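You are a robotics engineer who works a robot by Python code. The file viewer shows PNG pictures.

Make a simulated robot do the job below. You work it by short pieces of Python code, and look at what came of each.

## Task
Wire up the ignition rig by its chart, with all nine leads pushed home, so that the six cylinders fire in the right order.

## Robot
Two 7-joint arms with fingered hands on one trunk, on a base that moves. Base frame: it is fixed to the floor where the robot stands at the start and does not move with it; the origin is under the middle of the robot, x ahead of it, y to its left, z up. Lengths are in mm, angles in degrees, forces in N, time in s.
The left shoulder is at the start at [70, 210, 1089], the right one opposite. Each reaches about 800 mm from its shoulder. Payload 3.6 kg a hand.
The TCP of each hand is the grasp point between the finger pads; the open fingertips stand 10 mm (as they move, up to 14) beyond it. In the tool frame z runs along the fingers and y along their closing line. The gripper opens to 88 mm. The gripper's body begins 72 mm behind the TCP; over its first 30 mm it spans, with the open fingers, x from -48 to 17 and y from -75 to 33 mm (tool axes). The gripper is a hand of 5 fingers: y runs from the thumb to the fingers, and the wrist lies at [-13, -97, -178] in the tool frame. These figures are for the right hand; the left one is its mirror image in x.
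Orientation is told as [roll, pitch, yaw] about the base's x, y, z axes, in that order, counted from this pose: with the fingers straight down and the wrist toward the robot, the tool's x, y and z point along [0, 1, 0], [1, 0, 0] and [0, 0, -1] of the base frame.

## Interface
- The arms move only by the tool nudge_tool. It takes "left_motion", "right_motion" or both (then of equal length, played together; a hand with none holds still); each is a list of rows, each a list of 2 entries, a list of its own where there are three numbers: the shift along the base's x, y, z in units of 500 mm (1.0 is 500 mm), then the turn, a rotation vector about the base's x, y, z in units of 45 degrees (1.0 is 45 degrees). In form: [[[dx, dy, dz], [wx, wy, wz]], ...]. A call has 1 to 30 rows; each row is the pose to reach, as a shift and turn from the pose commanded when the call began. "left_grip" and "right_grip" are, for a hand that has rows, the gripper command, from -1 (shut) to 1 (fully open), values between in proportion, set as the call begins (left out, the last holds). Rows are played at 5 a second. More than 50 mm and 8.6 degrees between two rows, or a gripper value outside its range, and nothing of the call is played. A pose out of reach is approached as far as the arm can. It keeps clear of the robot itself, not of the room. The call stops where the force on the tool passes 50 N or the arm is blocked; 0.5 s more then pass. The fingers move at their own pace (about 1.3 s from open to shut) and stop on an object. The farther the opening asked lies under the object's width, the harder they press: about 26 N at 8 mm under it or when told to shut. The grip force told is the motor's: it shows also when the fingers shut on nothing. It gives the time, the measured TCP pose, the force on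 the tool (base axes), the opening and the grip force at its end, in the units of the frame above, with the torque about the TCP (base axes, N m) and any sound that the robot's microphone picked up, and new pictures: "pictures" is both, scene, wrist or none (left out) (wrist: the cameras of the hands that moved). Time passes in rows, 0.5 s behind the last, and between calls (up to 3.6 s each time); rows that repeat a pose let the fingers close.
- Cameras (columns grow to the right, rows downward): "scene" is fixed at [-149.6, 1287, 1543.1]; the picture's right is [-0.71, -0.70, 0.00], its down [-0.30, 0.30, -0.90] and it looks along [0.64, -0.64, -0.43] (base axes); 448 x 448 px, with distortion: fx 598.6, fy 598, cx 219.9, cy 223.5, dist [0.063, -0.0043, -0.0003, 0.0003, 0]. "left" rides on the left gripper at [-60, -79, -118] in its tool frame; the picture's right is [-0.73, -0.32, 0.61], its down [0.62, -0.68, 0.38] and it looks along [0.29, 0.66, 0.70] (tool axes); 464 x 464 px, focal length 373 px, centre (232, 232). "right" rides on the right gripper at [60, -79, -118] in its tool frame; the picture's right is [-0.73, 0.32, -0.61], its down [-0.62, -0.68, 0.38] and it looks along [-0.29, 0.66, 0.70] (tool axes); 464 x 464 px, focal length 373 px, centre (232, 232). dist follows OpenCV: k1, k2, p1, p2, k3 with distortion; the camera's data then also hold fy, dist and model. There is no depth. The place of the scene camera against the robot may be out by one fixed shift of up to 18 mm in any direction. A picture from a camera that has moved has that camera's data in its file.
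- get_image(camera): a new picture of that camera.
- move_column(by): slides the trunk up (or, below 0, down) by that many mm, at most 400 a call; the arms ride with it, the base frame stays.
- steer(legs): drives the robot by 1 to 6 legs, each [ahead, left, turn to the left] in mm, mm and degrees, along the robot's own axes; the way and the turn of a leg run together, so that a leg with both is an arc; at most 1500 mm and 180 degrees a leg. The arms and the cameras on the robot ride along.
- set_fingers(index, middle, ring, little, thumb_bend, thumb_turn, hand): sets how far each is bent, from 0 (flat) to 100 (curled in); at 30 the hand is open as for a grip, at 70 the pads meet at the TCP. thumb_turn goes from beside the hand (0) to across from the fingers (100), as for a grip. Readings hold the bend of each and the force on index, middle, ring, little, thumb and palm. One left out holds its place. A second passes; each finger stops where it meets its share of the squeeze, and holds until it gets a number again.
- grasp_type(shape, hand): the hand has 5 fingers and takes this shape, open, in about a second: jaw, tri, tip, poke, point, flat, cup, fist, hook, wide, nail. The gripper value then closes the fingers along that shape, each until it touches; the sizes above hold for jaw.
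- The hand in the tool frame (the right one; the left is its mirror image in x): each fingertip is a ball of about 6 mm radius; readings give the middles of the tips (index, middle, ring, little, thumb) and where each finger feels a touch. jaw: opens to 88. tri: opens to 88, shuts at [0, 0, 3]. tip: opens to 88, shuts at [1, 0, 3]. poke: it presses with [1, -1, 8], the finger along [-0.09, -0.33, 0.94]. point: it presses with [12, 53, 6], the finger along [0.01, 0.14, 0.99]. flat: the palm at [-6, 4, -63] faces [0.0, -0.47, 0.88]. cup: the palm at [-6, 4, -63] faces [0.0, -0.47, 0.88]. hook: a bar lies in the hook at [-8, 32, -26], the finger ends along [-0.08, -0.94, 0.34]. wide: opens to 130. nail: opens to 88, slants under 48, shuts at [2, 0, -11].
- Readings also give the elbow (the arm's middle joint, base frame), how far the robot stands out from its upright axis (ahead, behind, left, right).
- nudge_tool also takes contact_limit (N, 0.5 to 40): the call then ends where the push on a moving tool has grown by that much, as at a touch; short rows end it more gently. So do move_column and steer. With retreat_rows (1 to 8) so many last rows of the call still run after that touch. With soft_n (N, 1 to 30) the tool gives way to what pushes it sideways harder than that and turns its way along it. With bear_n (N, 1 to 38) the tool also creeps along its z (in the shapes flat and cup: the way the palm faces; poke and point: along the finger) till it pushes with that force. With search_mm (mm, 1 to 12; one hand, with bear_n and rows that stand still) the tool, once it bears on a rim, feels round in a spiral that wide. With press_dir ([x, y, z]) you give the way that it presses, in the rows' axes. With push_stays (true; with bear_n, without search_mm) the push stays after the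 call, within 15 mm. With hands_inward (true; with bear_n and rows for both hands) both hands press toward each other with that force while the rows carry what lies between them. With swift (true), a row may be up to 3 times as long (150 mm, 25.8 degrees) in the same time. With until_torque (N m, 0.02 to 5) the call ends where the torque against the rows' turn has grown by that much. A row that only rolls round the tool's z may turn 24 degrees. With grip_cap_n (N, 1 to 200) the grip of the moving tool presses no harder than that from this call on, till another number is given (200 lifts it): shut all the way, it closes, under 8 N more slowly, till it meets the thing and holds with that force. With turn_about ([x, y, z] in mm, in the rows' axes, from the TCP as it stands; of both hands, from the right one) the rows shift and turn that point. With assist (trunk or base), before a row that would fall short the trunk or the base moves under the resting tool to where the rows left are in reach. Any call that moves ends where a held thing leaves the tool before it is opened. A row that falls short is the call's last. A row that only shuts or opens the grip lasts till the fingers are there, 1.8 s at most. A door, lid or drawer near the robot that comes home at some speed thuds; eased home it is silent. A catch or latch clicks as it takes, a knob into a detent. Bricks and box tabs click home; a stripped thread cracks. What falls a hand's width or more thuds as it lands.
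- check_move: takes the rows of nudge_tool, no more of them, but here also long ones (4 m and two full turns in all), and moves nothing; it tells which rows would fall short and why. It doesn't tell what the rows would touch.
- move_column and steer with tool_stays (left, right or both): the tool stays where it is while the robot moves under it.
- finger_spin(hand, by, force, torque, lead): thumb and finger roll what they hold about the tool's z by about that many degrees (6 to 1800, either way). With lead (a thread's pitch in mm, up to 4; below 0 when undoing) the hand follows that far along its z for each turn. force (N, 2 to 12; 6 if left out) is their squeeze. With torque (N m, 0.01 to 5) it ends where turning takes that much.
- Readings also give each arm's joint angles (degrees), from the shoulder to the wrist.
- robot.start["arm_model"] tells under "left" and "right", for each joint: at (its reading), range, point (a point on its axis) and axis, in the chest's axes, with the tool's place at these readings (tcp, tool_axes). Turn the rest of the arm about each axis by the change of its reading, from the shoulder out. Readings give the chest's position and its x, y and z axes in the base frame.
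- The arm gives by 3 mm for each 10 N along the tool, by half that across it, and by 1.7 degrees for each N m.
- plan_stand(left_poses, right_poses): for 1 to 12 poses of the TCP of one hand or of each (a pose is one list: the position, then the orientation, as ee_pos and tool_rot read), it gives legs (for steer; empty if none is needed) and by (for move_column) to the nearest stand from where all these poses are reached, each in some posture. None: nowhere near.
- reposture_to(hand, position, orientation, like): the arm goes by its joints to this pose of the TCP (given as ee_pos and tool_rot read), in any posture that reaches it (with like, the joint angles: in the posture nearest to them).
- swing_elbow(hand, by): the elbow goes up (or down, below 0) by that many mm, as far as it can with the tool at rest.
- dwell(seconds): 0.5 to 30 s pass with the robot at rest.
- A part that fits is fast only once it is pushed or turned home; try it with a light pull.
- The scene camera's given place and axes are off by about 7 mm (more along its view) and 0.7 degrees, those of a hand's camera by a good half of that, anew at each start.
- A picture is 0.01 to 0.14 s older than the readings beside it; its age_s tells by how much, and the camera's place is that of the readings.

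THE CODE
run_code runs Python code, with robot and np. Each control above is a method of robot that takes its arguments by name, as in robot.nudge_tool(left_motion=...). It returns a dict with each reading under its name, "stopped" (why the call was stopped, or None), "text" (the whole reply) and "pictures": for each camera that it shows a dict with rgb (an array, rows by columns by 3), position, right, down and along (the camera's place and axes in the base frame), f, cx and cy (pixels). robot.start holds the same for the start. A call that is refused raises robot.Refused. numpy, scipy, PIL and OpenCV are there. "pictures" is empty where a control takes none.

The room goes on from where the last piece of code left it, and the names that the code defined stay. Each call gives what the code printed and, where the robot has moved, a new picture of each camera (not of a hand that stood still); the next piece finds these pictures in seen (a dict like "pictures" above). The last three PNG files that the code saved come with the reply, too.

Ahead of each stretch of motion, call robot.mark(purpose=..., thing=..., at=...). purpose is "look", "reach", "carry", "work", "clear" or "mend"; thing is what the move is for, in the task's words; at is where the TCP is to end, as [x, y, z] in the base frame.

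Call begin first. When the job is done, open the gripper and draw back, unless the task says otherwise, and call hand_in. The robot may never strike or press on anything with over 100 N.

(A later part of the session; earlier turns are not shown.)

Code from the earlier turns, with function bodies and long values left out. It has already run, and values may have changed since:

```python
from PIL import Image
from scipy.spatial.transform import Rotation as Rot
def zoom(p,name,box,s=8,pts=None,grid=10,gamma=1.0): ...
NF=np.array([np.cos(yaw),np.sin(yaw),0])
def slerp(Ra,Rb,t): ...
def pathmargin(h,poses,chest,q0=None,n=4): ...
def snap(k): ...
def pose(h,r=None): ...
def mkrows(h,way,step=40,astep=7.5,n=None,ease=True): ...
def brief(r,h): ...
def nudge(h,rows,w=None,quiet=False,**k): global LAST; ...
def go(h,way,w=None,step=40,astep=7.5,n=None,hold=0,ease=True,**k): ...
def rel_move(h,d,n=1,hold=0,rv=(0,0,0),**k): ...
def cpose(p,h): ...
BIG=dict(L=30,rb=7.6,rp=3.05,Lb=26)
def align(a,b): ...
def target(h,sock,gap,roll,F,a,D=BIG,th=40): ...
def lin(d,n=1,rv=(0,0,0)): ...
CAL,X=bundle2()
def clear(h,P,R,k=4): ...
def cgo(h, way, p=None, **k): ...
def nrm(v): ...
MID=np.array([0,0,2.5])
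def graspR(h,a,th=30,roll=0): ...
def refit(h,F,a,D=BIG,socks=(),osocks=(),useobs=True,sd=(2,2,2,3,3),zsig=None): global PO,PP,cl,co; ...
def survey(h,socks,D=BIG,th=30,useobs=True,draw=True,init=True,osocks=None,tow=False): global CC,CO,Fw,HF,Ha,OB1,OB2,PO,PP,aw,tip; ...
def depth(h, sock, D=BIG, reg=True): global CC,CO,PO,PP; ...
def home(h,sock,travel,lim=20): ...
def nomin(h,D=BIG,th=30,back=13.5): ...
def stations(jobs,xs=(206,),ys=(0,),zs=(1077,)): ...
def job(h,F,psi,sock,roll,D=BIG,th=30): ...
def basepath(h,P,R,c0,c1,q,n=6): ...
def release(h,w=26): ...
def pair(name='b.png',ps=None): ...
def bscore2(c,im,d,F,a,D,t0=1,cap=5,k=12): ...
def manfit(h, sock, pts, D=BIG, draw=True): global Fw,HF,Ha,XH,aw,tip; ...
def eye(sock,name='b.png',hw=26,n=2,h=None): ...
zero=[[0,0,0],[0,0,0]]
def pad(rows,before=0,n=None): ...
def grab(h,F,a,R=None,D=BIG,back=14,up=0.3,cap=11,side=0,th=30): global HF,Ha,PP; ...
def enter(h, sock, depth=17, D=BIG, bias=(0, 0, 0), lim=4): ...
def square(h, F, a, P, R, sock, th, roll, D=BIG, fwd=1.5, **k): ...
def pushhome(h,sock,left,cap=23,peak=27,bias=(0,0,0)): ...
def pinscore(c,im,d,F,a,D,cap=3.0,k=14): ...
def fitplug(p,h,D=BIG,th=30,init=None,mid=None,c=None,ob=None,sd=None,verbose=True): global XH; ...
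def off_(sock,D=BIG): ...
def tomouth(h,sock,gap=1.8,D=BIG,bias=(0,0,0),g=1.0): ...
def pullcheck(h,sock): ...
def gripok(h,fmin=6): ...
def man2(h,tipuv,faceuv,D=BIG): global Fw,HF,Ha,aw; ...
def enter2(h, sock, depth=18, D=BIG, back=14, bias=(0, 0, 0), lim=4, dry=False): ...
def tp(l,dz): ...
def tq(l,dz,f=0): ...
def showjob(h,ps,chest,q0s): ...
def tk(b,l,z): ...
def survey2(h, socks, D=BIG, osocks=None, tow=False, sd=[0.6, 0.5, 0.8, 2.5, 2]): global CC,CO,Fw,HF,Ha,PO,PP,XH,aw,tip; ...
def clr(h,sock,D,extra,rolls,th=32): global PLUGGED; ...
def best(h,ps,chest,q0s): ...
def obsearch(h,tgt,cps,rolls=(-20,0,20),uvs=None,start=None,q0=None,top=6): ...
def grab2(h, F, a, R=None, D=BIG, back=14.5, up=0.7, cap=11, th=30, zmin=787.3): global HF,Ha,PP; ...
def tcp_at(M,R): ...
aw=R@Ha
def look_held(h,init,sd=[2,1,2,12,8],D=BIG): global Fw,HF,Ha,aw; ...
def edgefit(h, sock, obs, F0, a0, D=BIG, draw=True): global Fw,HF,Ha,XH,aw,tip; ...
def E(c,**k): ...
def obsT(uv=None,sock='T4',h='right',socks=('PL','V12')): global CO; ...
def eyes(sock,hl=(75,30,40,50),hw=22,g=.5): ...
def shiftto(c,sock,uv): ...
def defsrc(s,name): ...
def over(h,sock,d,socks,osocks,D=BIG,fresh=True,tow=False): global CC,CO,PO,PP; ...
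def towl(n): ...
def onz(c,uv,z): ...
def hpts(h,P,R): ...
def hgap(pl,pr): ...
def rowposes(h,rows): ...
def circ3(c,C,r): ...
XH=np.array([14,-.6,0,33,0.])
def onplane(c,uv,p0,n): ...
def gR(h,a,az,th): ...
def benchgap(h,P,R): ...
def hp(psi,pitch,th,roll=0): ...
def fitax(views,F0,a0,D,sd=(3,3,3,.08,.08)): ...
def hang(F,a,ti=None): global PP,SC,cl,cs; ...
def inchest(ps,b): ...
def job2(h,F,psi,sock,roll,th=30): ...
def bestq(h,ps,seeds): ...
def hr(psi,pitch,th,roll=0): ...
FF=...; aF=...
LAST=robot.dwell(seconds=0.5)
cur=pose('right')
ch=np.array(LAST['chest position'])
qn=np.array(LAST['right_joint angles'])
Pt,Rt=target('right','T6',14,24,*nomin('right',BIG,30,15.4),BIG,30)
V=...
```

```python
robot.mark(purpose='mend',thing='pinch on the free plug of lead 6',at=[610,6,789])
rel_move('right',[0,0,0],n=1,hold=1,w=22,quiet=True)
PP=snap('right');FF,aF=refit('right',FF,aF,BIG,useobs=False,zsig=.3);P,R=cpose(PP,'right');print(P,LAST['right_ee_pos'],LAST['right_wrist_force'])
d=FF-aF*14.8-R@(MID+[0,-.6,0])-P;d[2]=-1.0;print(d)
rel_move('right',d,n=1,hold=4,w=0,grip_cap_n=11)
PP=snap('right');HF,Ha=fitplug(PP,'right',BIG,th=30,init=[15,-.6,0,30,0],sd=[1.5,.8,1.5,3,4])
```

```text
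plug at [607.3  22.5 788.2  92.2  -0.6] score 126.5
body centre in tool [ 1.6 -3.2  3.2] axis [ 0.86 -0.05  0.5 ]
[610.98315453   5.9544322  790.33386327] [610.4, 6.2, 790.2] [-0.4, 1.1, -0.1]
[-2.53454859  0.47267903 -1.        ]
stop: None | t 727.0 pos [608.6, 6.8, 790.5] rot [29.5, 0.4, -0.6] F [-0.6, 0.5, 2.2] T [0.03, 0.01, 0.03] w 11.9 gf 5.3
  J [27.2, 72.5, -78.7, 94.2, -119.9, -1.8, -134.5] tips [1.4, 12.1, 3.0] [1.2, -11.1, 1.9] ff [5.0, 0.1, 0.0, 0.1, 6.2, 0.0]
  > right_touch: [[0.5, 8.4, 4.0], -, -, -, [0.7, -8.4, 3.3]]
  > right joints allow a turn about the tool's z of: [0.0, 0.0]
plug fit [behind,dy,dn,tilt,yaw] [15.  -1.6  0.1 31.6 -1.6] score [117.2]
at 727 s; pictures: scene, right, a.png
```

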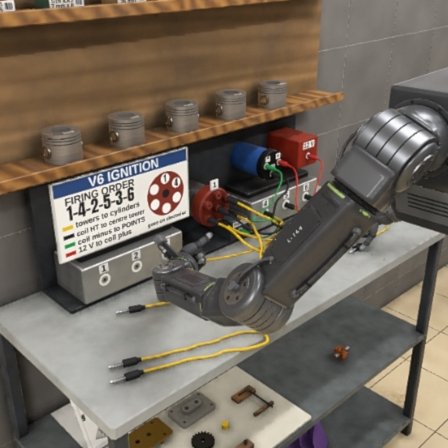

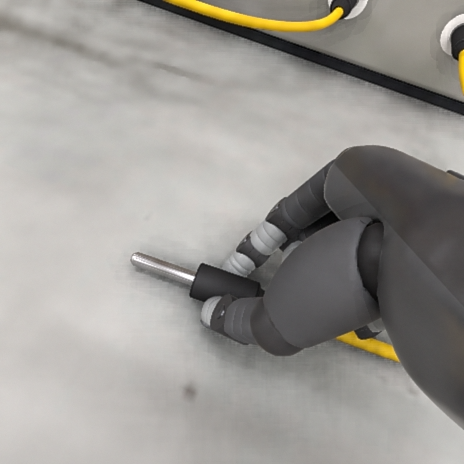

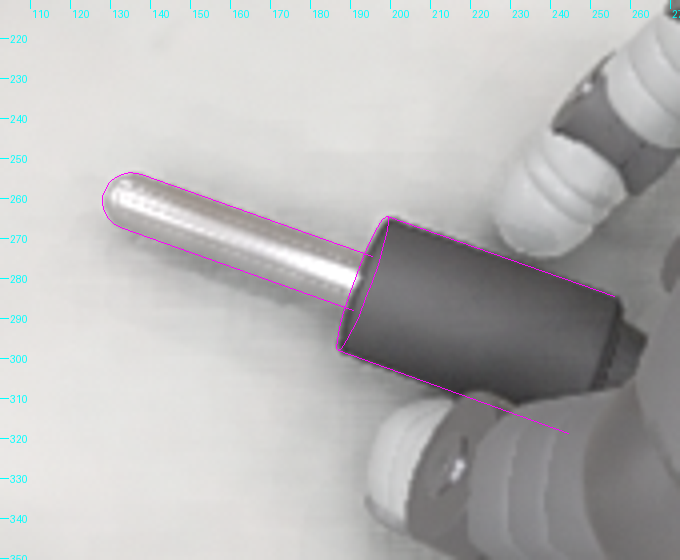

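```python
P,R=cpose(snap('right'),'right');Rn=graspR('right',aF,19,3);Pn=FF-aF*14.8-Rn@(MID+[0,-.6,0]);Pn[2]=789.6
cgo('right',[(Pn,Rn)],n=2,w=24,quiet=True);print(LAST['right_ee_pos'],LAST['right_wrist_force'],LAST['right_touch'],LAST['right_joint angles'])
FF,aF=refit('right',FF,aF,BIG,useobs=False,zsig=.3);P,R=cpose(PP,'right')
d=FF-aF*14.8-R@(MID+[0,-.6,0])-P;d[2]=-.8 if LAST['right_wrist_force'][2]<1.5 else 0;print(d)
rel_move('right',d,n=1,hold=4,w=0,grip_cap_n=11)
PP=snap('right');HF,Ha=fitplug(PP,'right',BIG,th=19,init=[15,-.6,0,19,0],sd=[1.5,.8,1.5,3,4])
```

```text
[605.9, 8.3, 790.0] [-1.2, 0.0, 3.5] [[-3.2, 14.9, 9.1], None, None, None, None] [8.0, 69.1, -51.1, 100.0, -136.5, 18.2, -132.2]
plug at [603.9  23.8 788.2  94.8  -0.5] score 114.7
body centre in tool [ 2.1 -1.8  3.2] axis [ 0.94 -0.04  0.32]
[-1.1347046   0.85842009  0.        ]
stop: None | t 729.6 pos [606.2, 8.0, 790.8] rot [18.3, 2.6, 2.2] F [-0.4, -0.9, 2.4] T [-0.01, 0.0, -0.01] w 9.7 gf 11.1
  J [7.6, 69.2, -50.7, 100.2, -137.1, 18.2, -131.7] tips [2.3, 10.6, 3.3] [0.2, -11.3, 2.2] ff [13.0, 0.0, 0.0, 0.0, 10.1, 0.0]
  > right_touch: [[0.7, 9.3, 4.7], -, -, -, [1.4, -6.5, 1.9]]
  > right joints allow a turn about the tool's z of: [70.0, 0.0]
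plug fit [behind,dy,dn,tilt,yaw] [16.5 -1.6  0.2 23.8 -1.4] score [110.4]
at 730 s; pictures: scene, right, a.png
```

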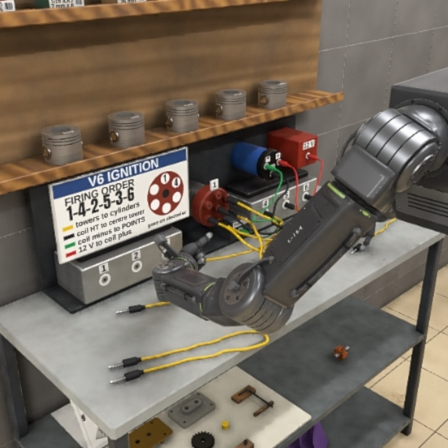

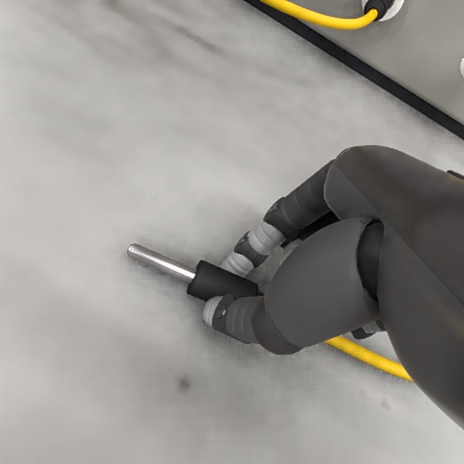

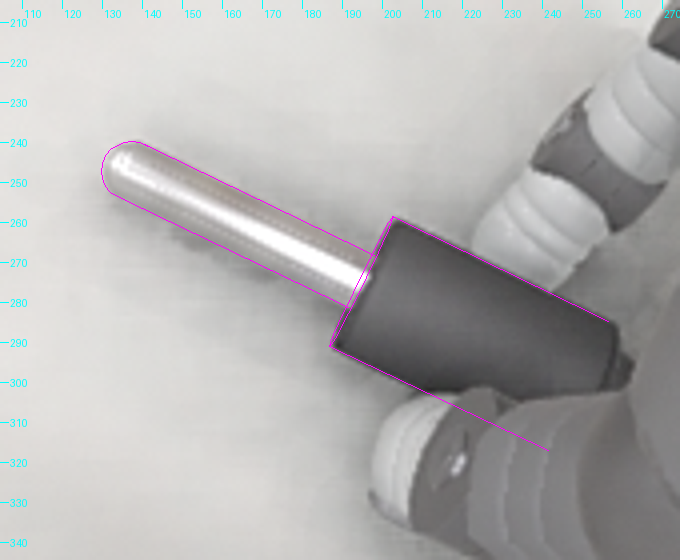

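```python
cur=pose('right');w=[(cur[0]+[0,15,60],hr(86,3,22,10)),(np.array([610,140,1000.]),hr(68,12,22,28)),(np.array([630,305,1045.]),hr(48,12,22,35))]
rr=mkrows('right',w,step=38,astep=7.5);ps=rowposes('right',rr);o=pathmargin('right',[cur]+ps,np.array(LAST['chest position']),q0=np.array(LAST['right_joint angles']),n=1)
ck=robot.check_move(right_motion=rr)['text'].split('\n')[0];print(len(rr),[round(m) for m,q in o],ck,np.linalg.norm(w[-1][0]-(X['S6']-NF*36)))
if ck.startswith('every'):
    robot.mark(purpose='carry',thing='plug of lead 6 to tower 6',at=Pt.round().tolist())
    nudge('right',rr)
    PP=snap('right');PO=snap('left');pair('b.png');HF,Ha=fitplug(PP,'right',BIG,th=22,init=XH,sd=[1.5,.8,1.5,7,5]);SC=snap('scene');zoom(SC,'a.png',(200,120,400,300),5)
```

```text
13 [27, 31, 37, 32, 28, 24, 21, 18, 15, 13, 13, 13, 15, 17] every row is in reach 475.71274235906714
stop: None | t 732.9 pos [629.8, 306.8, 1042.7] rot [36.5, 34.2, -33.5] F [0.4, 0.0, -0.2] T [-0.01, -0.06, 0.02] w 9.7 gf 5.0
  J [60.6, 41.0, -69.4, 128.9, -126.8, 81.3, -43.0] tips [-0.1, 11.6, 4.2] [-1.5, -11.2, 1.9] ff [5.3, 0.1, 0.1, 0.1, 4.8, 0.0]
  > right_touch: [[-0.1, 9.0, 2.8], -, -, -, [0.0, -6.2, 2.5]]
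  > right joints allow a turn about the tool's z of: [360.0, -200.0]
plug fit [behind,dy,dn,tilt,yaw] [15.9 -1.3  0.3 24.7 -2.7] score [125.8]
at 734 s; pictures: scene, right, b.png, a.png
```

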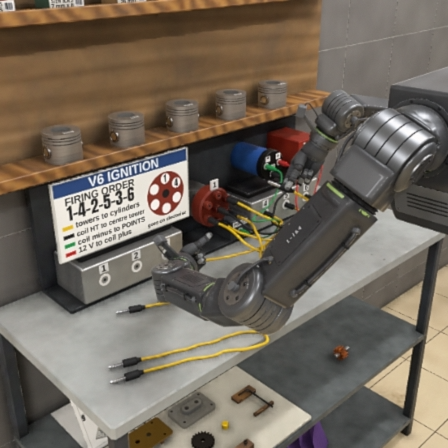

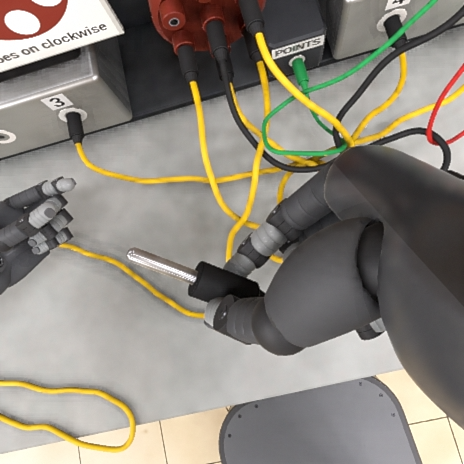

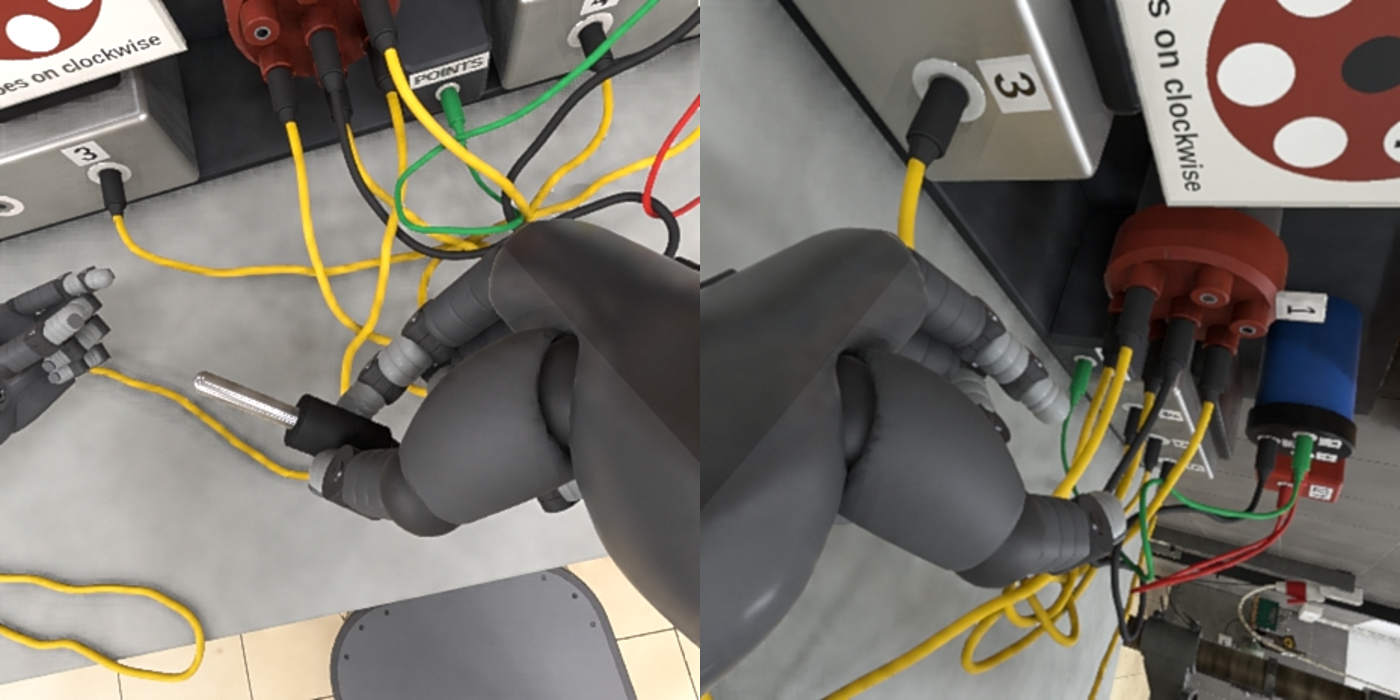

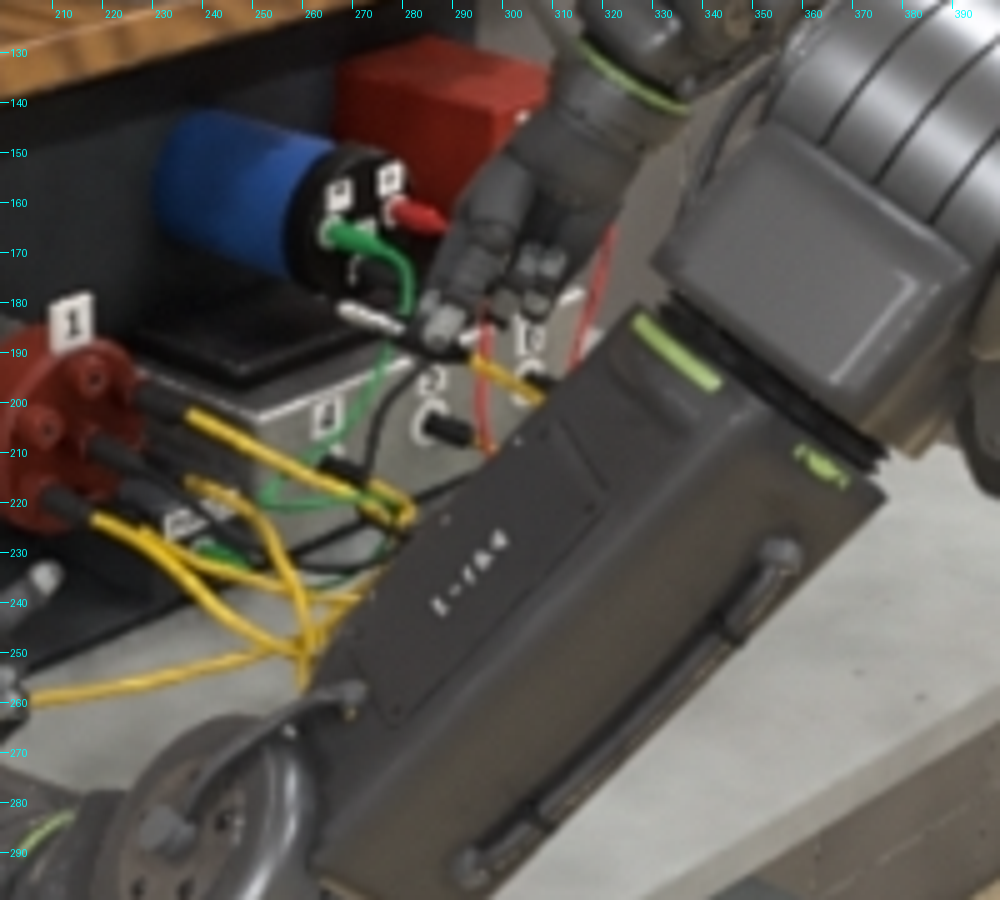

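```python
Pt,Rt=target('right','T6',16,26,HF,Ha,BIG,24);cur=pose('right')
w=[(np.array([715,325,985.]),hr(22,3,24,32)),(Pt,Rt)];rr=mkrows('right',w,step=30,astep=7)
ps=rowposes('right',rr);o=pathmargin('right',[cur]+ps+[(Pt+NF*47,Rt)],np.array(LAST['chest position']),q0=np.array(LAST['right_joint angles']),n=1)
print(len(rr),[round(m) for m,q in o],o[-2][1],clear('right',Pt+NF*47,Rt),[round(hgap(pose('left'),p)) for p in ps])
ck=robot.check_move(right_motion=rr+[[(np.array(rr[-1][0])+NF*47/500).tolist(),rr[-1][1]]])['text'].split('\n')[0];print(ck)
nudge('right',[zero]*2,w=0,grip_cap_n=11)
```

```text
10 [16, 18, 19, 19, 18, 18, 17, 16, 14, 12, 11, 11] [  87.    2. -118.   65. -104.   70.   -2.] [(9, 'pip2', 'plugTC'), (12, 'pip1', 'plugT4'), (12, 'pip1', 'tow'), (13, 'pip2', 'plugT4')] [170, 150, 131, 115, 102, 93, 90, 92, 101, 105]
every row is in reach
stop: None | t 737.9 pos [630.0, 306.8, 1042.6] rot [36.6, 34.3, -33.3] F [0.3, 0.6, -0.9] T [0.0, -0.01, 0.0] w 10.2 gf 5.1
  J [60.5, 41.0, -69.3, 128.9, -126.8, 81.3, -43.1] tips [0.4, 12.7, 4.3] [1.0, -10.9, 2.4] ff [5.0, 0.1, 0.0, 0.1, 4.7, 0.0]
  > right_touch: [[0.5, 9.4, 2.7], -, -, -, [2.0, -5.7, 2.7]]
  > right joints allow a turn about the tool's z of: [360.0, -200.0]
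at 738 s; pictures: scene
```

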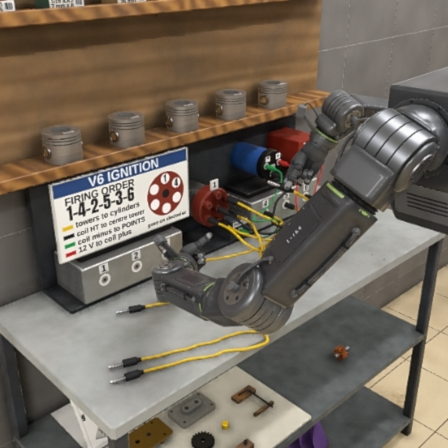

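```python
go('right',[w[0]],step=30,astep=7,contact_limit=3)
PP=snap('right');PO=snap('left');pair('b.png');HF,Ha=fitplug(PP,'right',BIG,th=22,init=XH,sd=[1.5,.8,1.5,7,5]);zoom(PO,'a.png',(220,260,420,464),5,gamma=.7)
```

```text
stop: None | t 746.6 pos [715.0, 324.7, 985.6] rot [27.6, 31.8, -66.2] F [-0.1, -0.7, -0.3] T [-0.01, 0.01, 0.03] w 9.8 gf 5.0
  J [76.5, 26.1, -91.9, 105.4, -126.9, 81.2, -14.4] tips [-0.7, 12.2, 4.4] [-0.6, -11.5, 2.1] ff [5.0, 0.1, 0.0, 0.1, 4.9, 0.0]
  > right_touch: [[-0.8, 8.5, 2.3], -, -, -, [1.2, -6.5, 3.3]]
  > right joints allow a turn about the tool's z of: [360.0, -50.0]
plug fit [behind,dy,dn,tilt,yaw] [16.7 -1.4  0.2 26.6 -6.3] score [115.1]
at 747 s; pictures: scene, right, b.png, a.png
```

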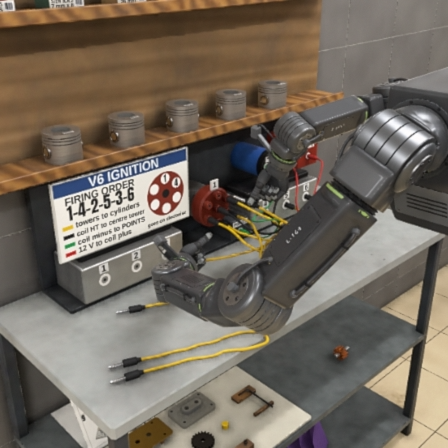

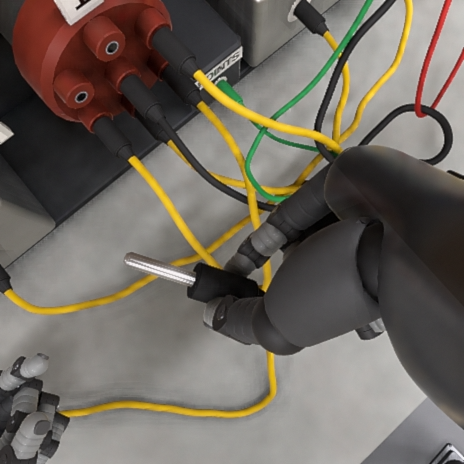

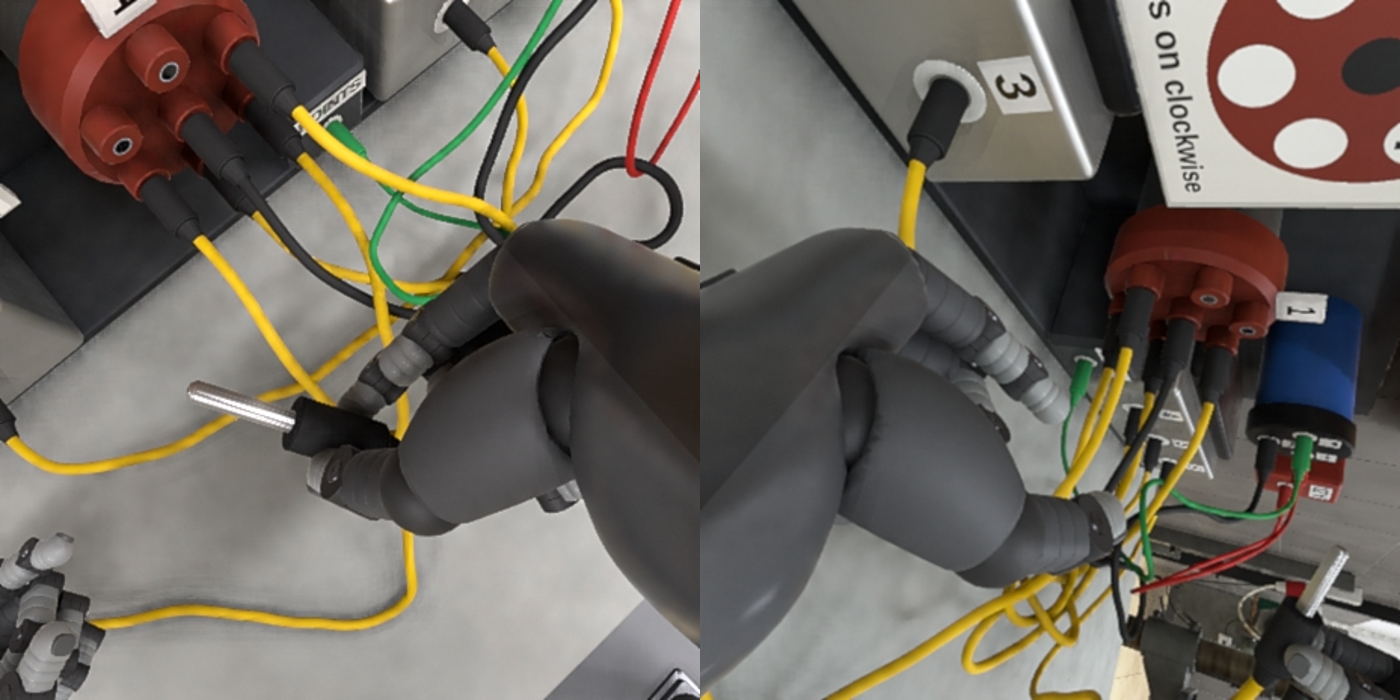

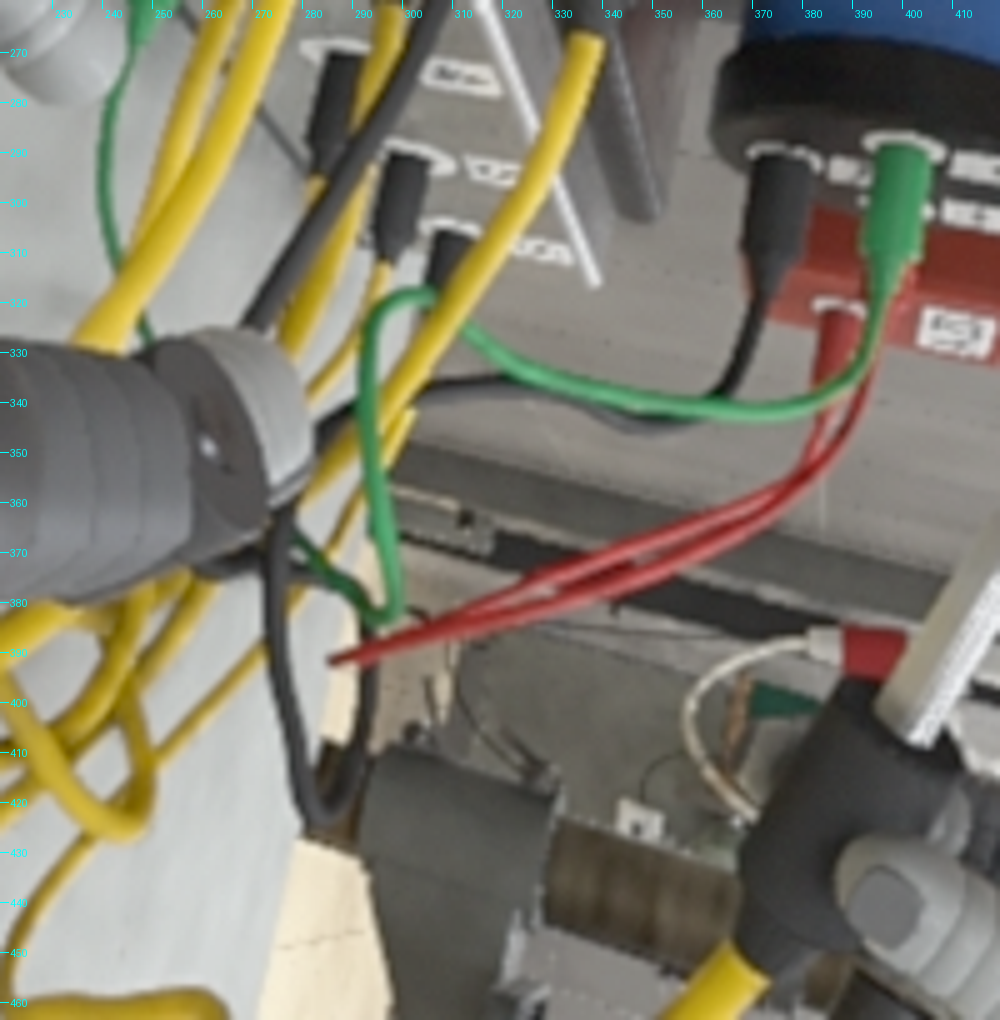

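```python
Pt,Rt=target('right','T6',14,27,HF,Ha,BIG,27);cur=pose('right')
rr=mkrows('right',[(Pt+[-30,4,22],slerp(cur[1],Rt,.8)),(Pt,Rt)],step=30,astep=7);ck=robot.check_move(right_motion=rr+[[(np.array(rr[-1][0])+NF*47/500).tolist(),rr[-1][1]]])['text'].split('\n')[0];print(ck,clear('right',Pt+NF*47,Rt))
if ck.startswith('every'):
    nudge('right',rr,contact_limit=3)
    survey('right',['T6','T1'],BIG,th=27,osocks=['T6','T1']);pair('b.png');eye('T6','c.png',hw=45)
```

```text
every row is in reach [(12, 'pip1', 'plugT4'), (12, 'pip2', 'plugTC'), (14, 'pip1', 'tow'), (15, 'pip1', 'plugTC')]
stop: None | t 756.1 pos [810.4, 309.9, 925.2] rot [23.4, 27.1, -99.4] F [0.6, -0.1, -0.5] T [-0.01, -0.02, 0.05] w 9.8 gf 5.1
  J [85.5, 5.1, -113.9, 66.3, -106.7, 72.6, 1.9] tips [-0.7, 12.2, 4.4] [-0.6, -11.5, 2.1] ff [4.8, 0.0, 0.0, 0.0, 4.9, 0.1]
  > right_touch: [[-0.8, 8.9, 2.5], -, -, -, [1.1, -6.7, 3.2]]
  > right joints allow a turn about the tool's z of: [340.0, -80.0]
right T6 [0.6 1.3] 1.73; T1 [0.9 1.9] 1.64; cam shift [ 0.3 -0.4  0.7] [-0.02  0.01  0.03] res 0.5
left joint shift [0.2 1.6] {'T6': np.float64(0.87), 'T1': np.float64(0.89)}
plug fit [behind,dy,dn,tilt,yaw] [ 16.7  -1.2   0.4  24.1 -14.7] score [140.2]
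tip rel socket: in -15.3 left 3.3 up 3.9 | axis yaw 6.5 pitch 6.1
plug fit [behind,dy,dn,tilt,yaw] [ 16.7  -0.9   0.9  23.  -15.3] score [221.2, 221.1, 221.3]
tip rel socket: in -15.4 left 3.3 up 4.4 | axis yaw 6.6 pitch 7.3
at 756 s; pictures: scene, right, a.png, b.png, c.png
```

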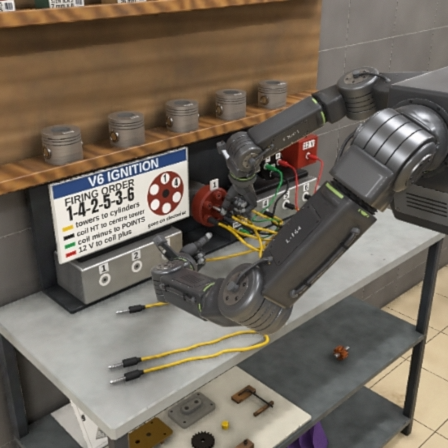

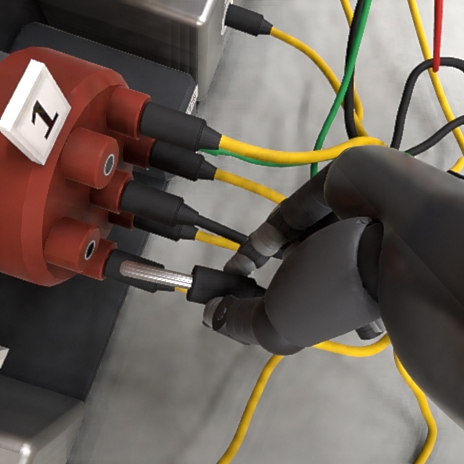

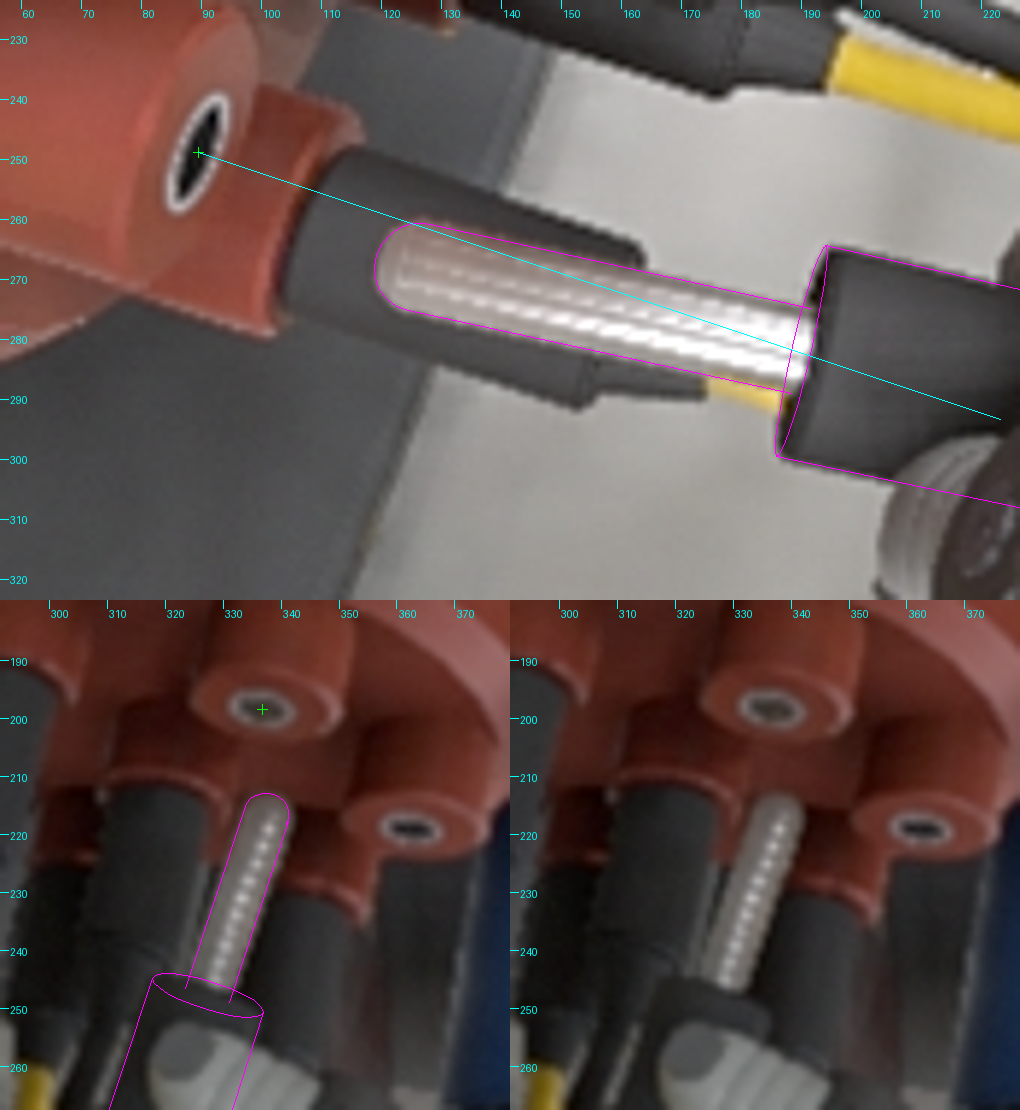

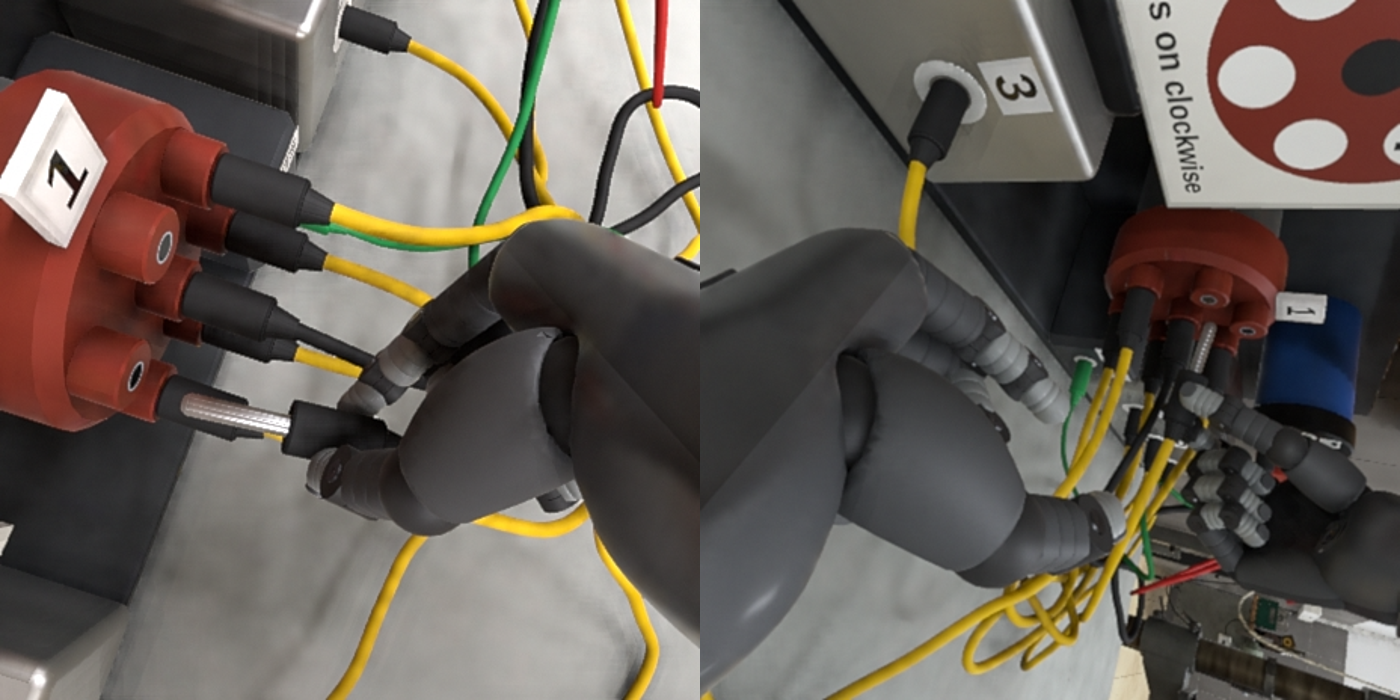

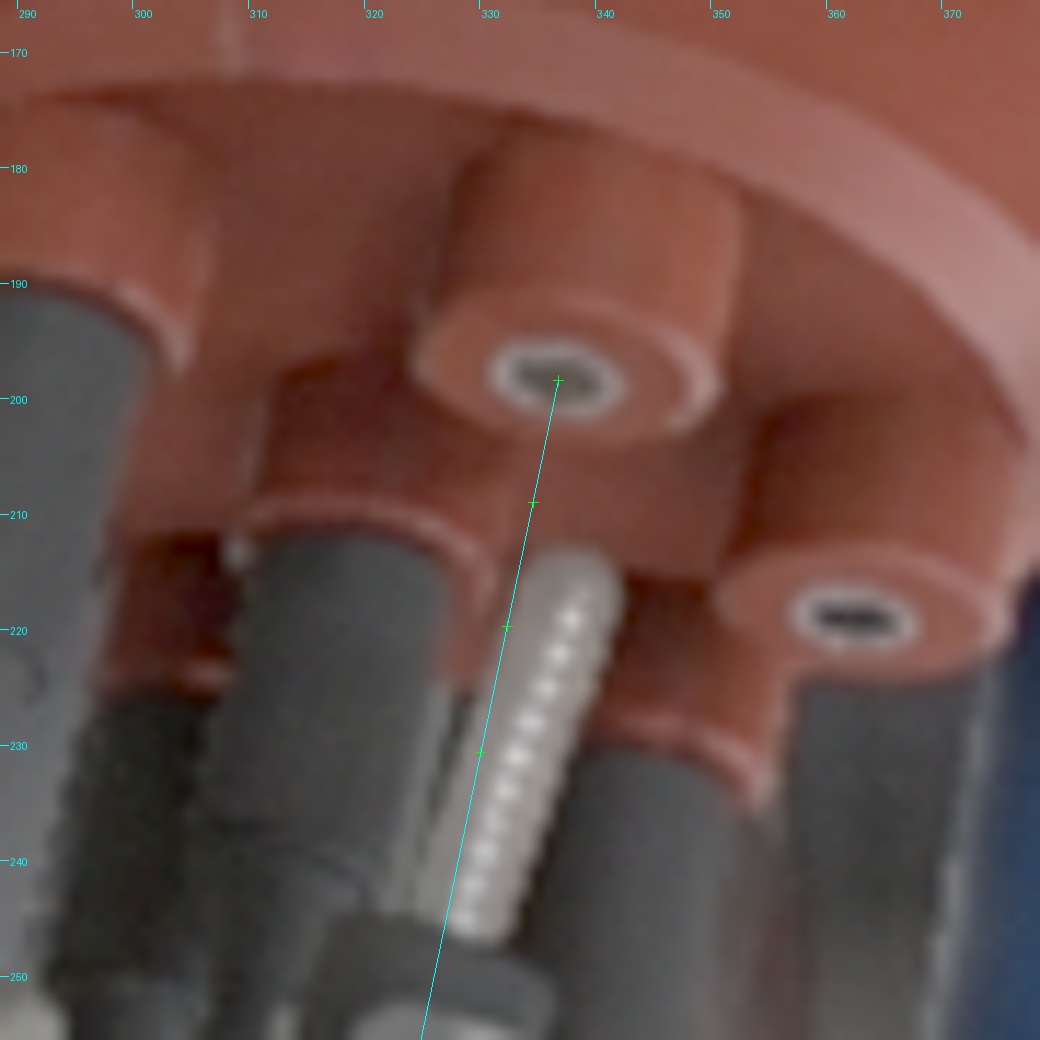

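```python
survey('right',['T6','T1'],BIG,th=27,osocks=['T6','T1'],draw=False)
tomouth('right','T6',2,D=BIG)
survey('right',['T6','T1'],BIG,th=27,osocks=['T6','T1']);Image.open('a.png').save('d.png')
al=np.degrees(np.arccos(aw@NF));print(off_('T6'),al)
if off_('T6')<4 and al<19:
    robot.mark(purpose='work',thing='plug of lead 6 into tower 6',at=(X['T6']-NF*26).round().tolist())
    enter2('right','T6',19,BIG,back=16,lim=4)
    over('right','T6',17,['T1','T6'],['T1','T6'])
```

```text
right T6 [0.6 2.2] 1.66; T1 [1.  2.7] 1.59; cam shift [ 0.4 -0.7  0.6] [-0.02  0.01  0.03] res 0.5
left joint shift [0.25 1.55] {'T6': np.float64(0.86), 'T1': np.float64(0.9)}
plug fit [behind,dy,dn,tilt,yaw] [ 17.2  -1.9  -0.   28.5 -12.9] score [133.9]
tip rel socket: in -14.4 left 3.8 up 0.8 | axis yaw 6.9 pitch 1.4
plug fit [behind,dy,dn,tilt,yaw] [ 17.3  -0.9   1.6  26.2 -14.3] score [208.6, 208.6, 208.6]
tip rel socket: in -14.4 left 3.9 up 1.2 | axis yaw 7.1 pitch 4.1
stop: None | t 762.2 pos [822.9, 305.2, 925.1] rot [23.4, 27.2, -99.4] F [-0.1, 0.1, 0.4] T [-0.01, 0.01, 0.03] w 9.2 gf 5.1
  J [84.9, 4.3, -113.6, 62.2, -106.1, 71.8, -1.4] tips [-0.7, 12.2, 4.4] [0.4, -12.1, 3.3] ff [5.6, 0.0, 0.1, 0.1, 5.0, 0.0]
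  > right_touch: [[-0.5, 8.8, 3.0], -, -, -, [1.0, -6.1, 3.8]]
  > right joints allow a turn about the tool's z of: [350.0, -80.0]
right T6 [-3.9 -0.9] 1.07; T1 [-3.7 -0.3] 1.24; cam shift [-1.6 -0.1  0.7] [-0.01  0.05  0.05] res 0.8
left joint shift [0.3  1.55] {'T6': np.float64(0.7), 'T1': np.float64(0.89)}
plug fit [behind,dy,dn,tilt,yaw] [ 16.6  -1.8   0.3  32.7 -13.7] score [116.4]
tip rel socket: in -2.3 left 1.9 up -2.7 | axis yaw 9.4 pitch -1.8
plug fit [behind,dy,dn,tilt,yaw] [ 16.8  -0.4   2.4  26.2 -17.6] score [194.5, 194.6, 194.6]
tip rel socket: in -2.5 left 2.0 up 0.8 | axis yaw 9.9 pitch 5.6
1.7344858036291477 11.44230650331784
stop: stopped in row 8 (right hand): the force on the tool changed by as much as was asked; the commanded pose now lies on the row's line, as far along as the tool got | t 764.6 pos [839.0, 310.4, 928.2] rot [23.4, 27.1, -99.5] F [1.5, 0.7, -0.9] T [0.03, 0.03, -0.02] w 9.2 gf 9.1
  J [84.1, 1.7, -112.7, 55.7, -105.0, 71.7, -5.3] tips [1.5, 11.5, 3.7] [1.3, -10.9, 2.1] ff [8.0, 0.0, 0.1, 0.0, 7.3, 0.1]
  > right_touch: [[0.4, 9.0, 3.3], -, -, -, [1.8, -5.9, 2.5]]
  > right joints allow a turn about the tool's z of: [70.0, -80.0]
  > stopped in row 8 (right hand): the force on the tool changed by as much as was asked; the commanded pose now lies on the row's line, as far along as the tool got
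right T1 [-2.7  2.1] 0.19; T6 [-2.8  1.2] 0.26; 
left joint shift [ 1.55 -0.1 ] {'T1': np.float64(0.76), 'T6': np.float64(0.46)}
at 765 s; pictures: scene, right, d.png, b.png, c.png
```

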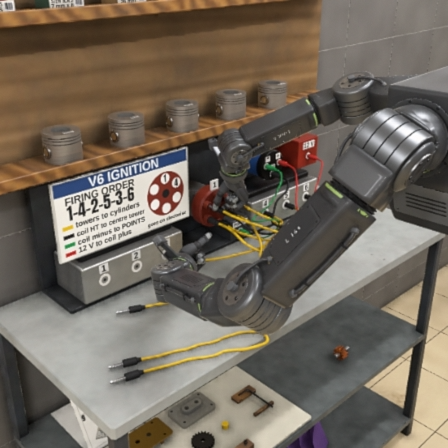

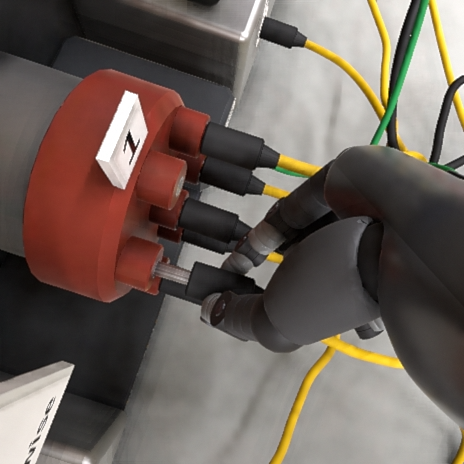

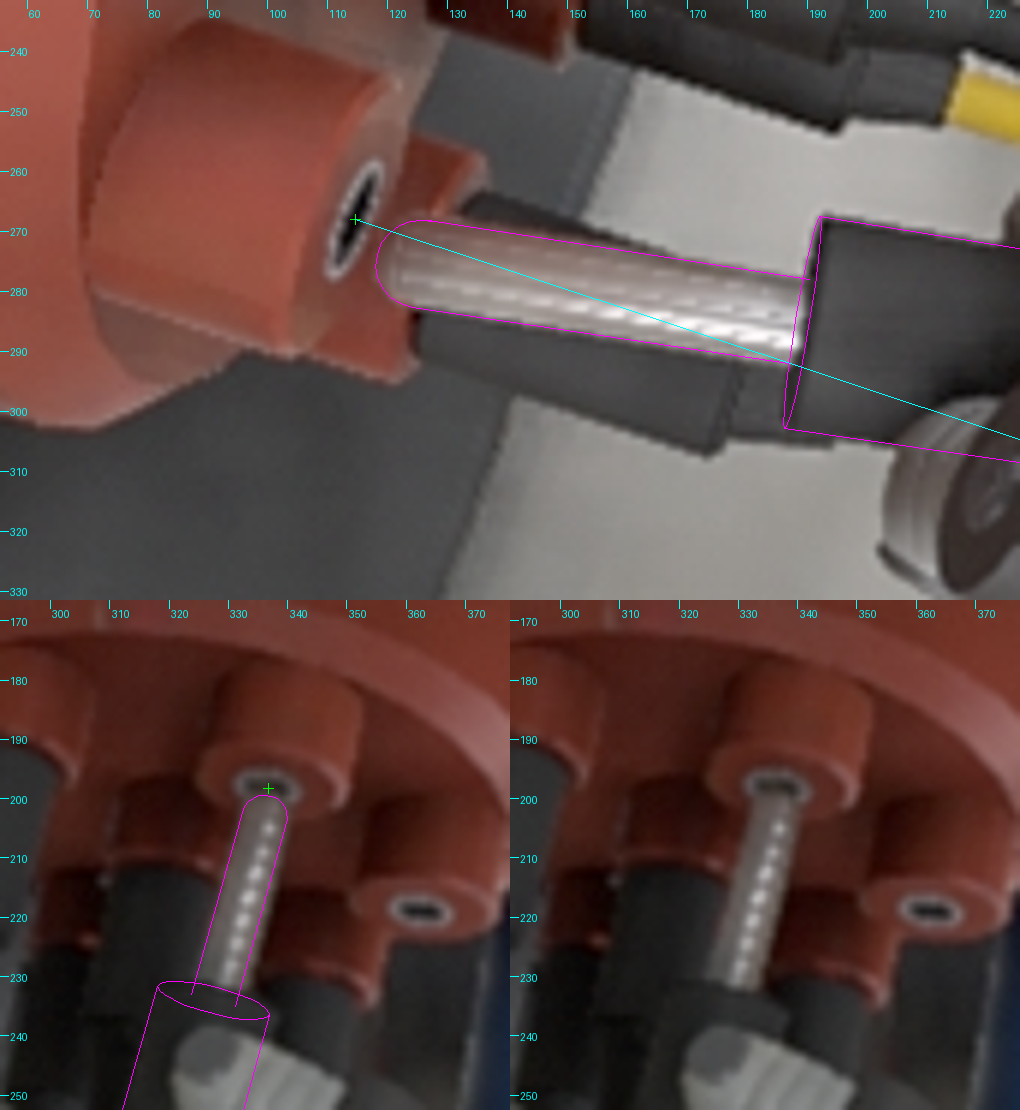

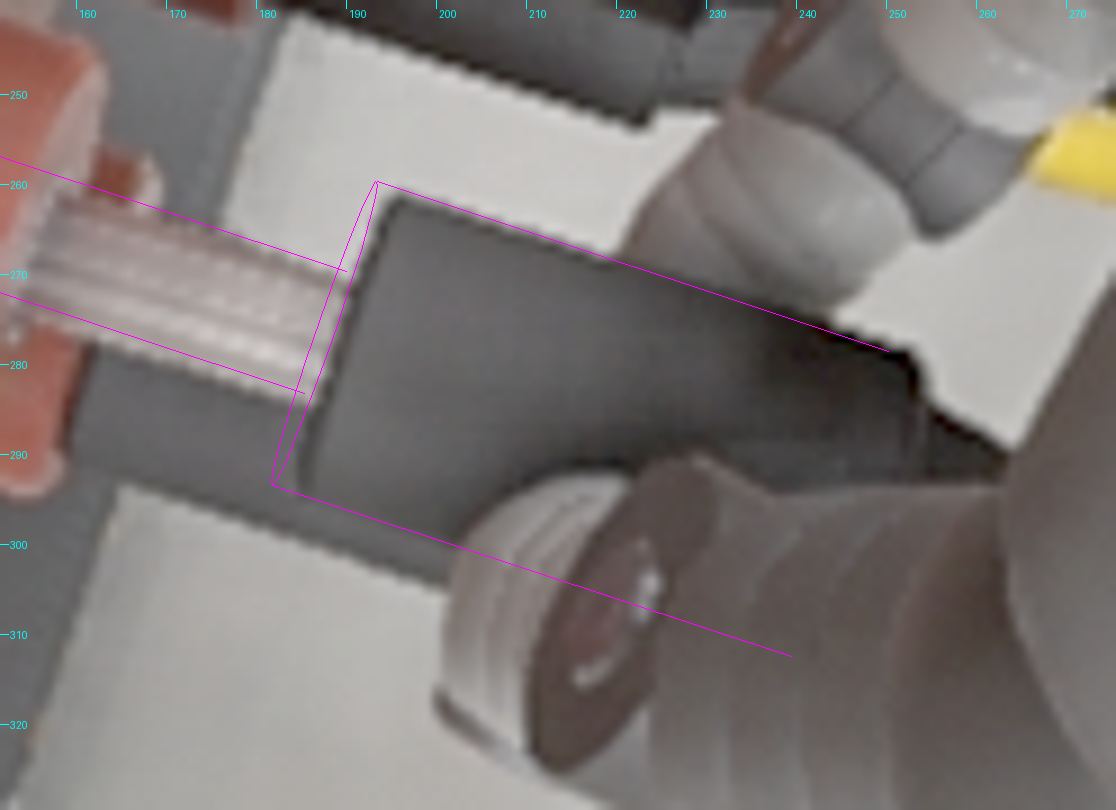

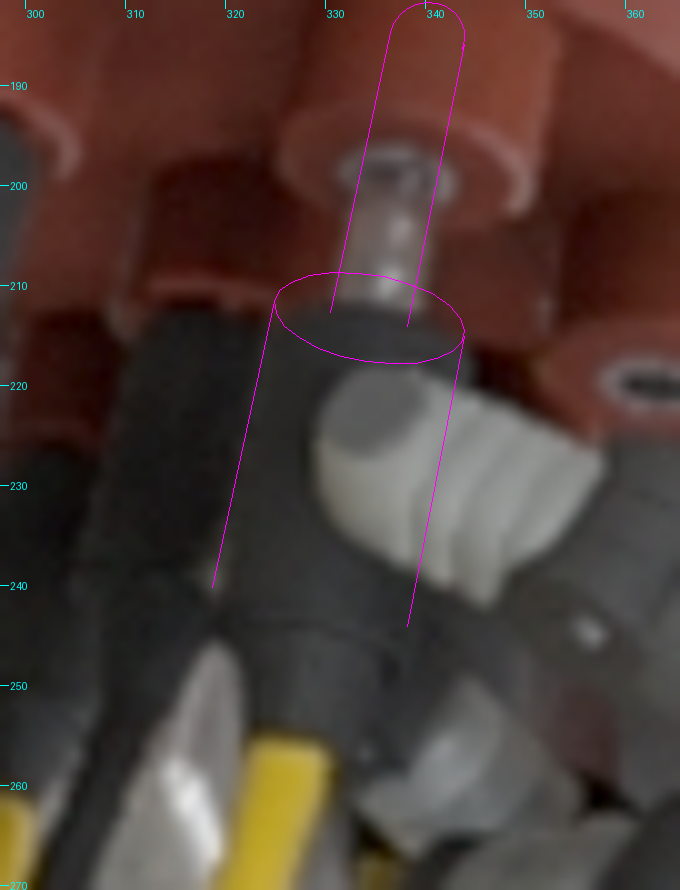

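```python
P,R=pose('right');M=np.array([1,0.5,2.9]);an=R.T@NF;print(an,np.degrees(np.arctan2(an[2],an[0])))
t=np.radians(35);Rn=align(R@nrm(np.array([np.cos(t),an[1],np.sin(t)])),NF)@R;Rn=Rot.from_rotvec(NF*np.radians(-3)).as_matrix()@Rn
rv=np.degrees(Rot.from_matrix(Rn@R.T).as_rotvec());d=R@M-Rn@M+NF*4.5+[0,0,-.3];print(rv,d,clear('right',P+d+NF*14,Rn))
rows=lin(d,3,rv);ck=robot.check_move(right_motion=rows+[[(np.array(rows[-1][0])+NF*22/500).tolist(),rows[-1][1]]])['text'];print(ck[:200])
if ck.startswith('every'):
    nudge('right',rows,contact_limit=7)
    nudge('right',[zero]*2,w=0,grip_cap_n=23)
    over('right','T6',19,['T1','T6'],['T1','T6'],tow=True)
```

```text
[ 0.88827184 -0.1102835   0.44588193] 26.65507800553318
[-3.30232201 -7.32629    -3.6332171 ] [ 4.2203611   0.07875476 -0.58557553] [(11, 'pip2', 'plugTC'), (13, 'pip1', 'plugT4'), (13, 'pip3', 'plugTC'), (16, 'pip1', 'plugTC')]
every row is in reach
right fingertips at the last pose, as now bent (base frame): [[866.0, 300.0, 921.0], [830.0, 302.0, 963.0], [816.0, 307.0, 961.0], [805.0, 311.0, 961.0], [868.0, 320.0, 932.0]]
stop: None | t 765.8 pos [841.6, 311.0, 927.0] rot [32.0, 25.1, -99.3] F [-4.3, -0.3, -1.5] T [-0.01, 0.04, -0.02] w 10.6 gf 10.7
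  J [84.3, -0.4, -116.4, 57.5, -111.2, 72.3, 5.7] tips [0.4, 12.6, 2.9] [-0.1, -9.8, 2.1] ff [10.7, 0.1, 0.0, 0.1, 9.4, 0.1]
  > right_touch: [[-0.4, 8.4, 3.4], -, -, -, [-0.3, -5.9, 1.4]]
  > right joints allow a turn about the tool's z of: [310.0, -80.0]
stop: None | t 766.5 pos [842.0, 311.2, 926.9] rot [32.0, 25.1, -99.3] F [-2.0, 0.3, -1.6] T [-0.01, 0.03, -0.03] w 9.5 gf 22.9
  J [84.3, -0.5, -116.4, 57.4, -111.2, 72.3, 5.7] tips [0.0, 11.9, 2.2] [-0.4, -9.0, 1.9] ff [22.3, 0.0, 0.1, 0.0, 21.3, 0.0]
  > right_touch: [[0.4, 8.4, 2.2], -, -, -, [-0.3, -6.1, 2.2]]
  > right joints allow a turn about the tool's z of: [310.0, -80.0]
right tower fit: cam shift [-0.99 -1.7  -0.25 10.44] score/pt 1.21
left joint shift [ 0.9  -0.05] {'T1': np.float64(0.88), 'T6': np.float64(0.5)}
at 767 s; pictures: scene, right, b.png, c.png
```

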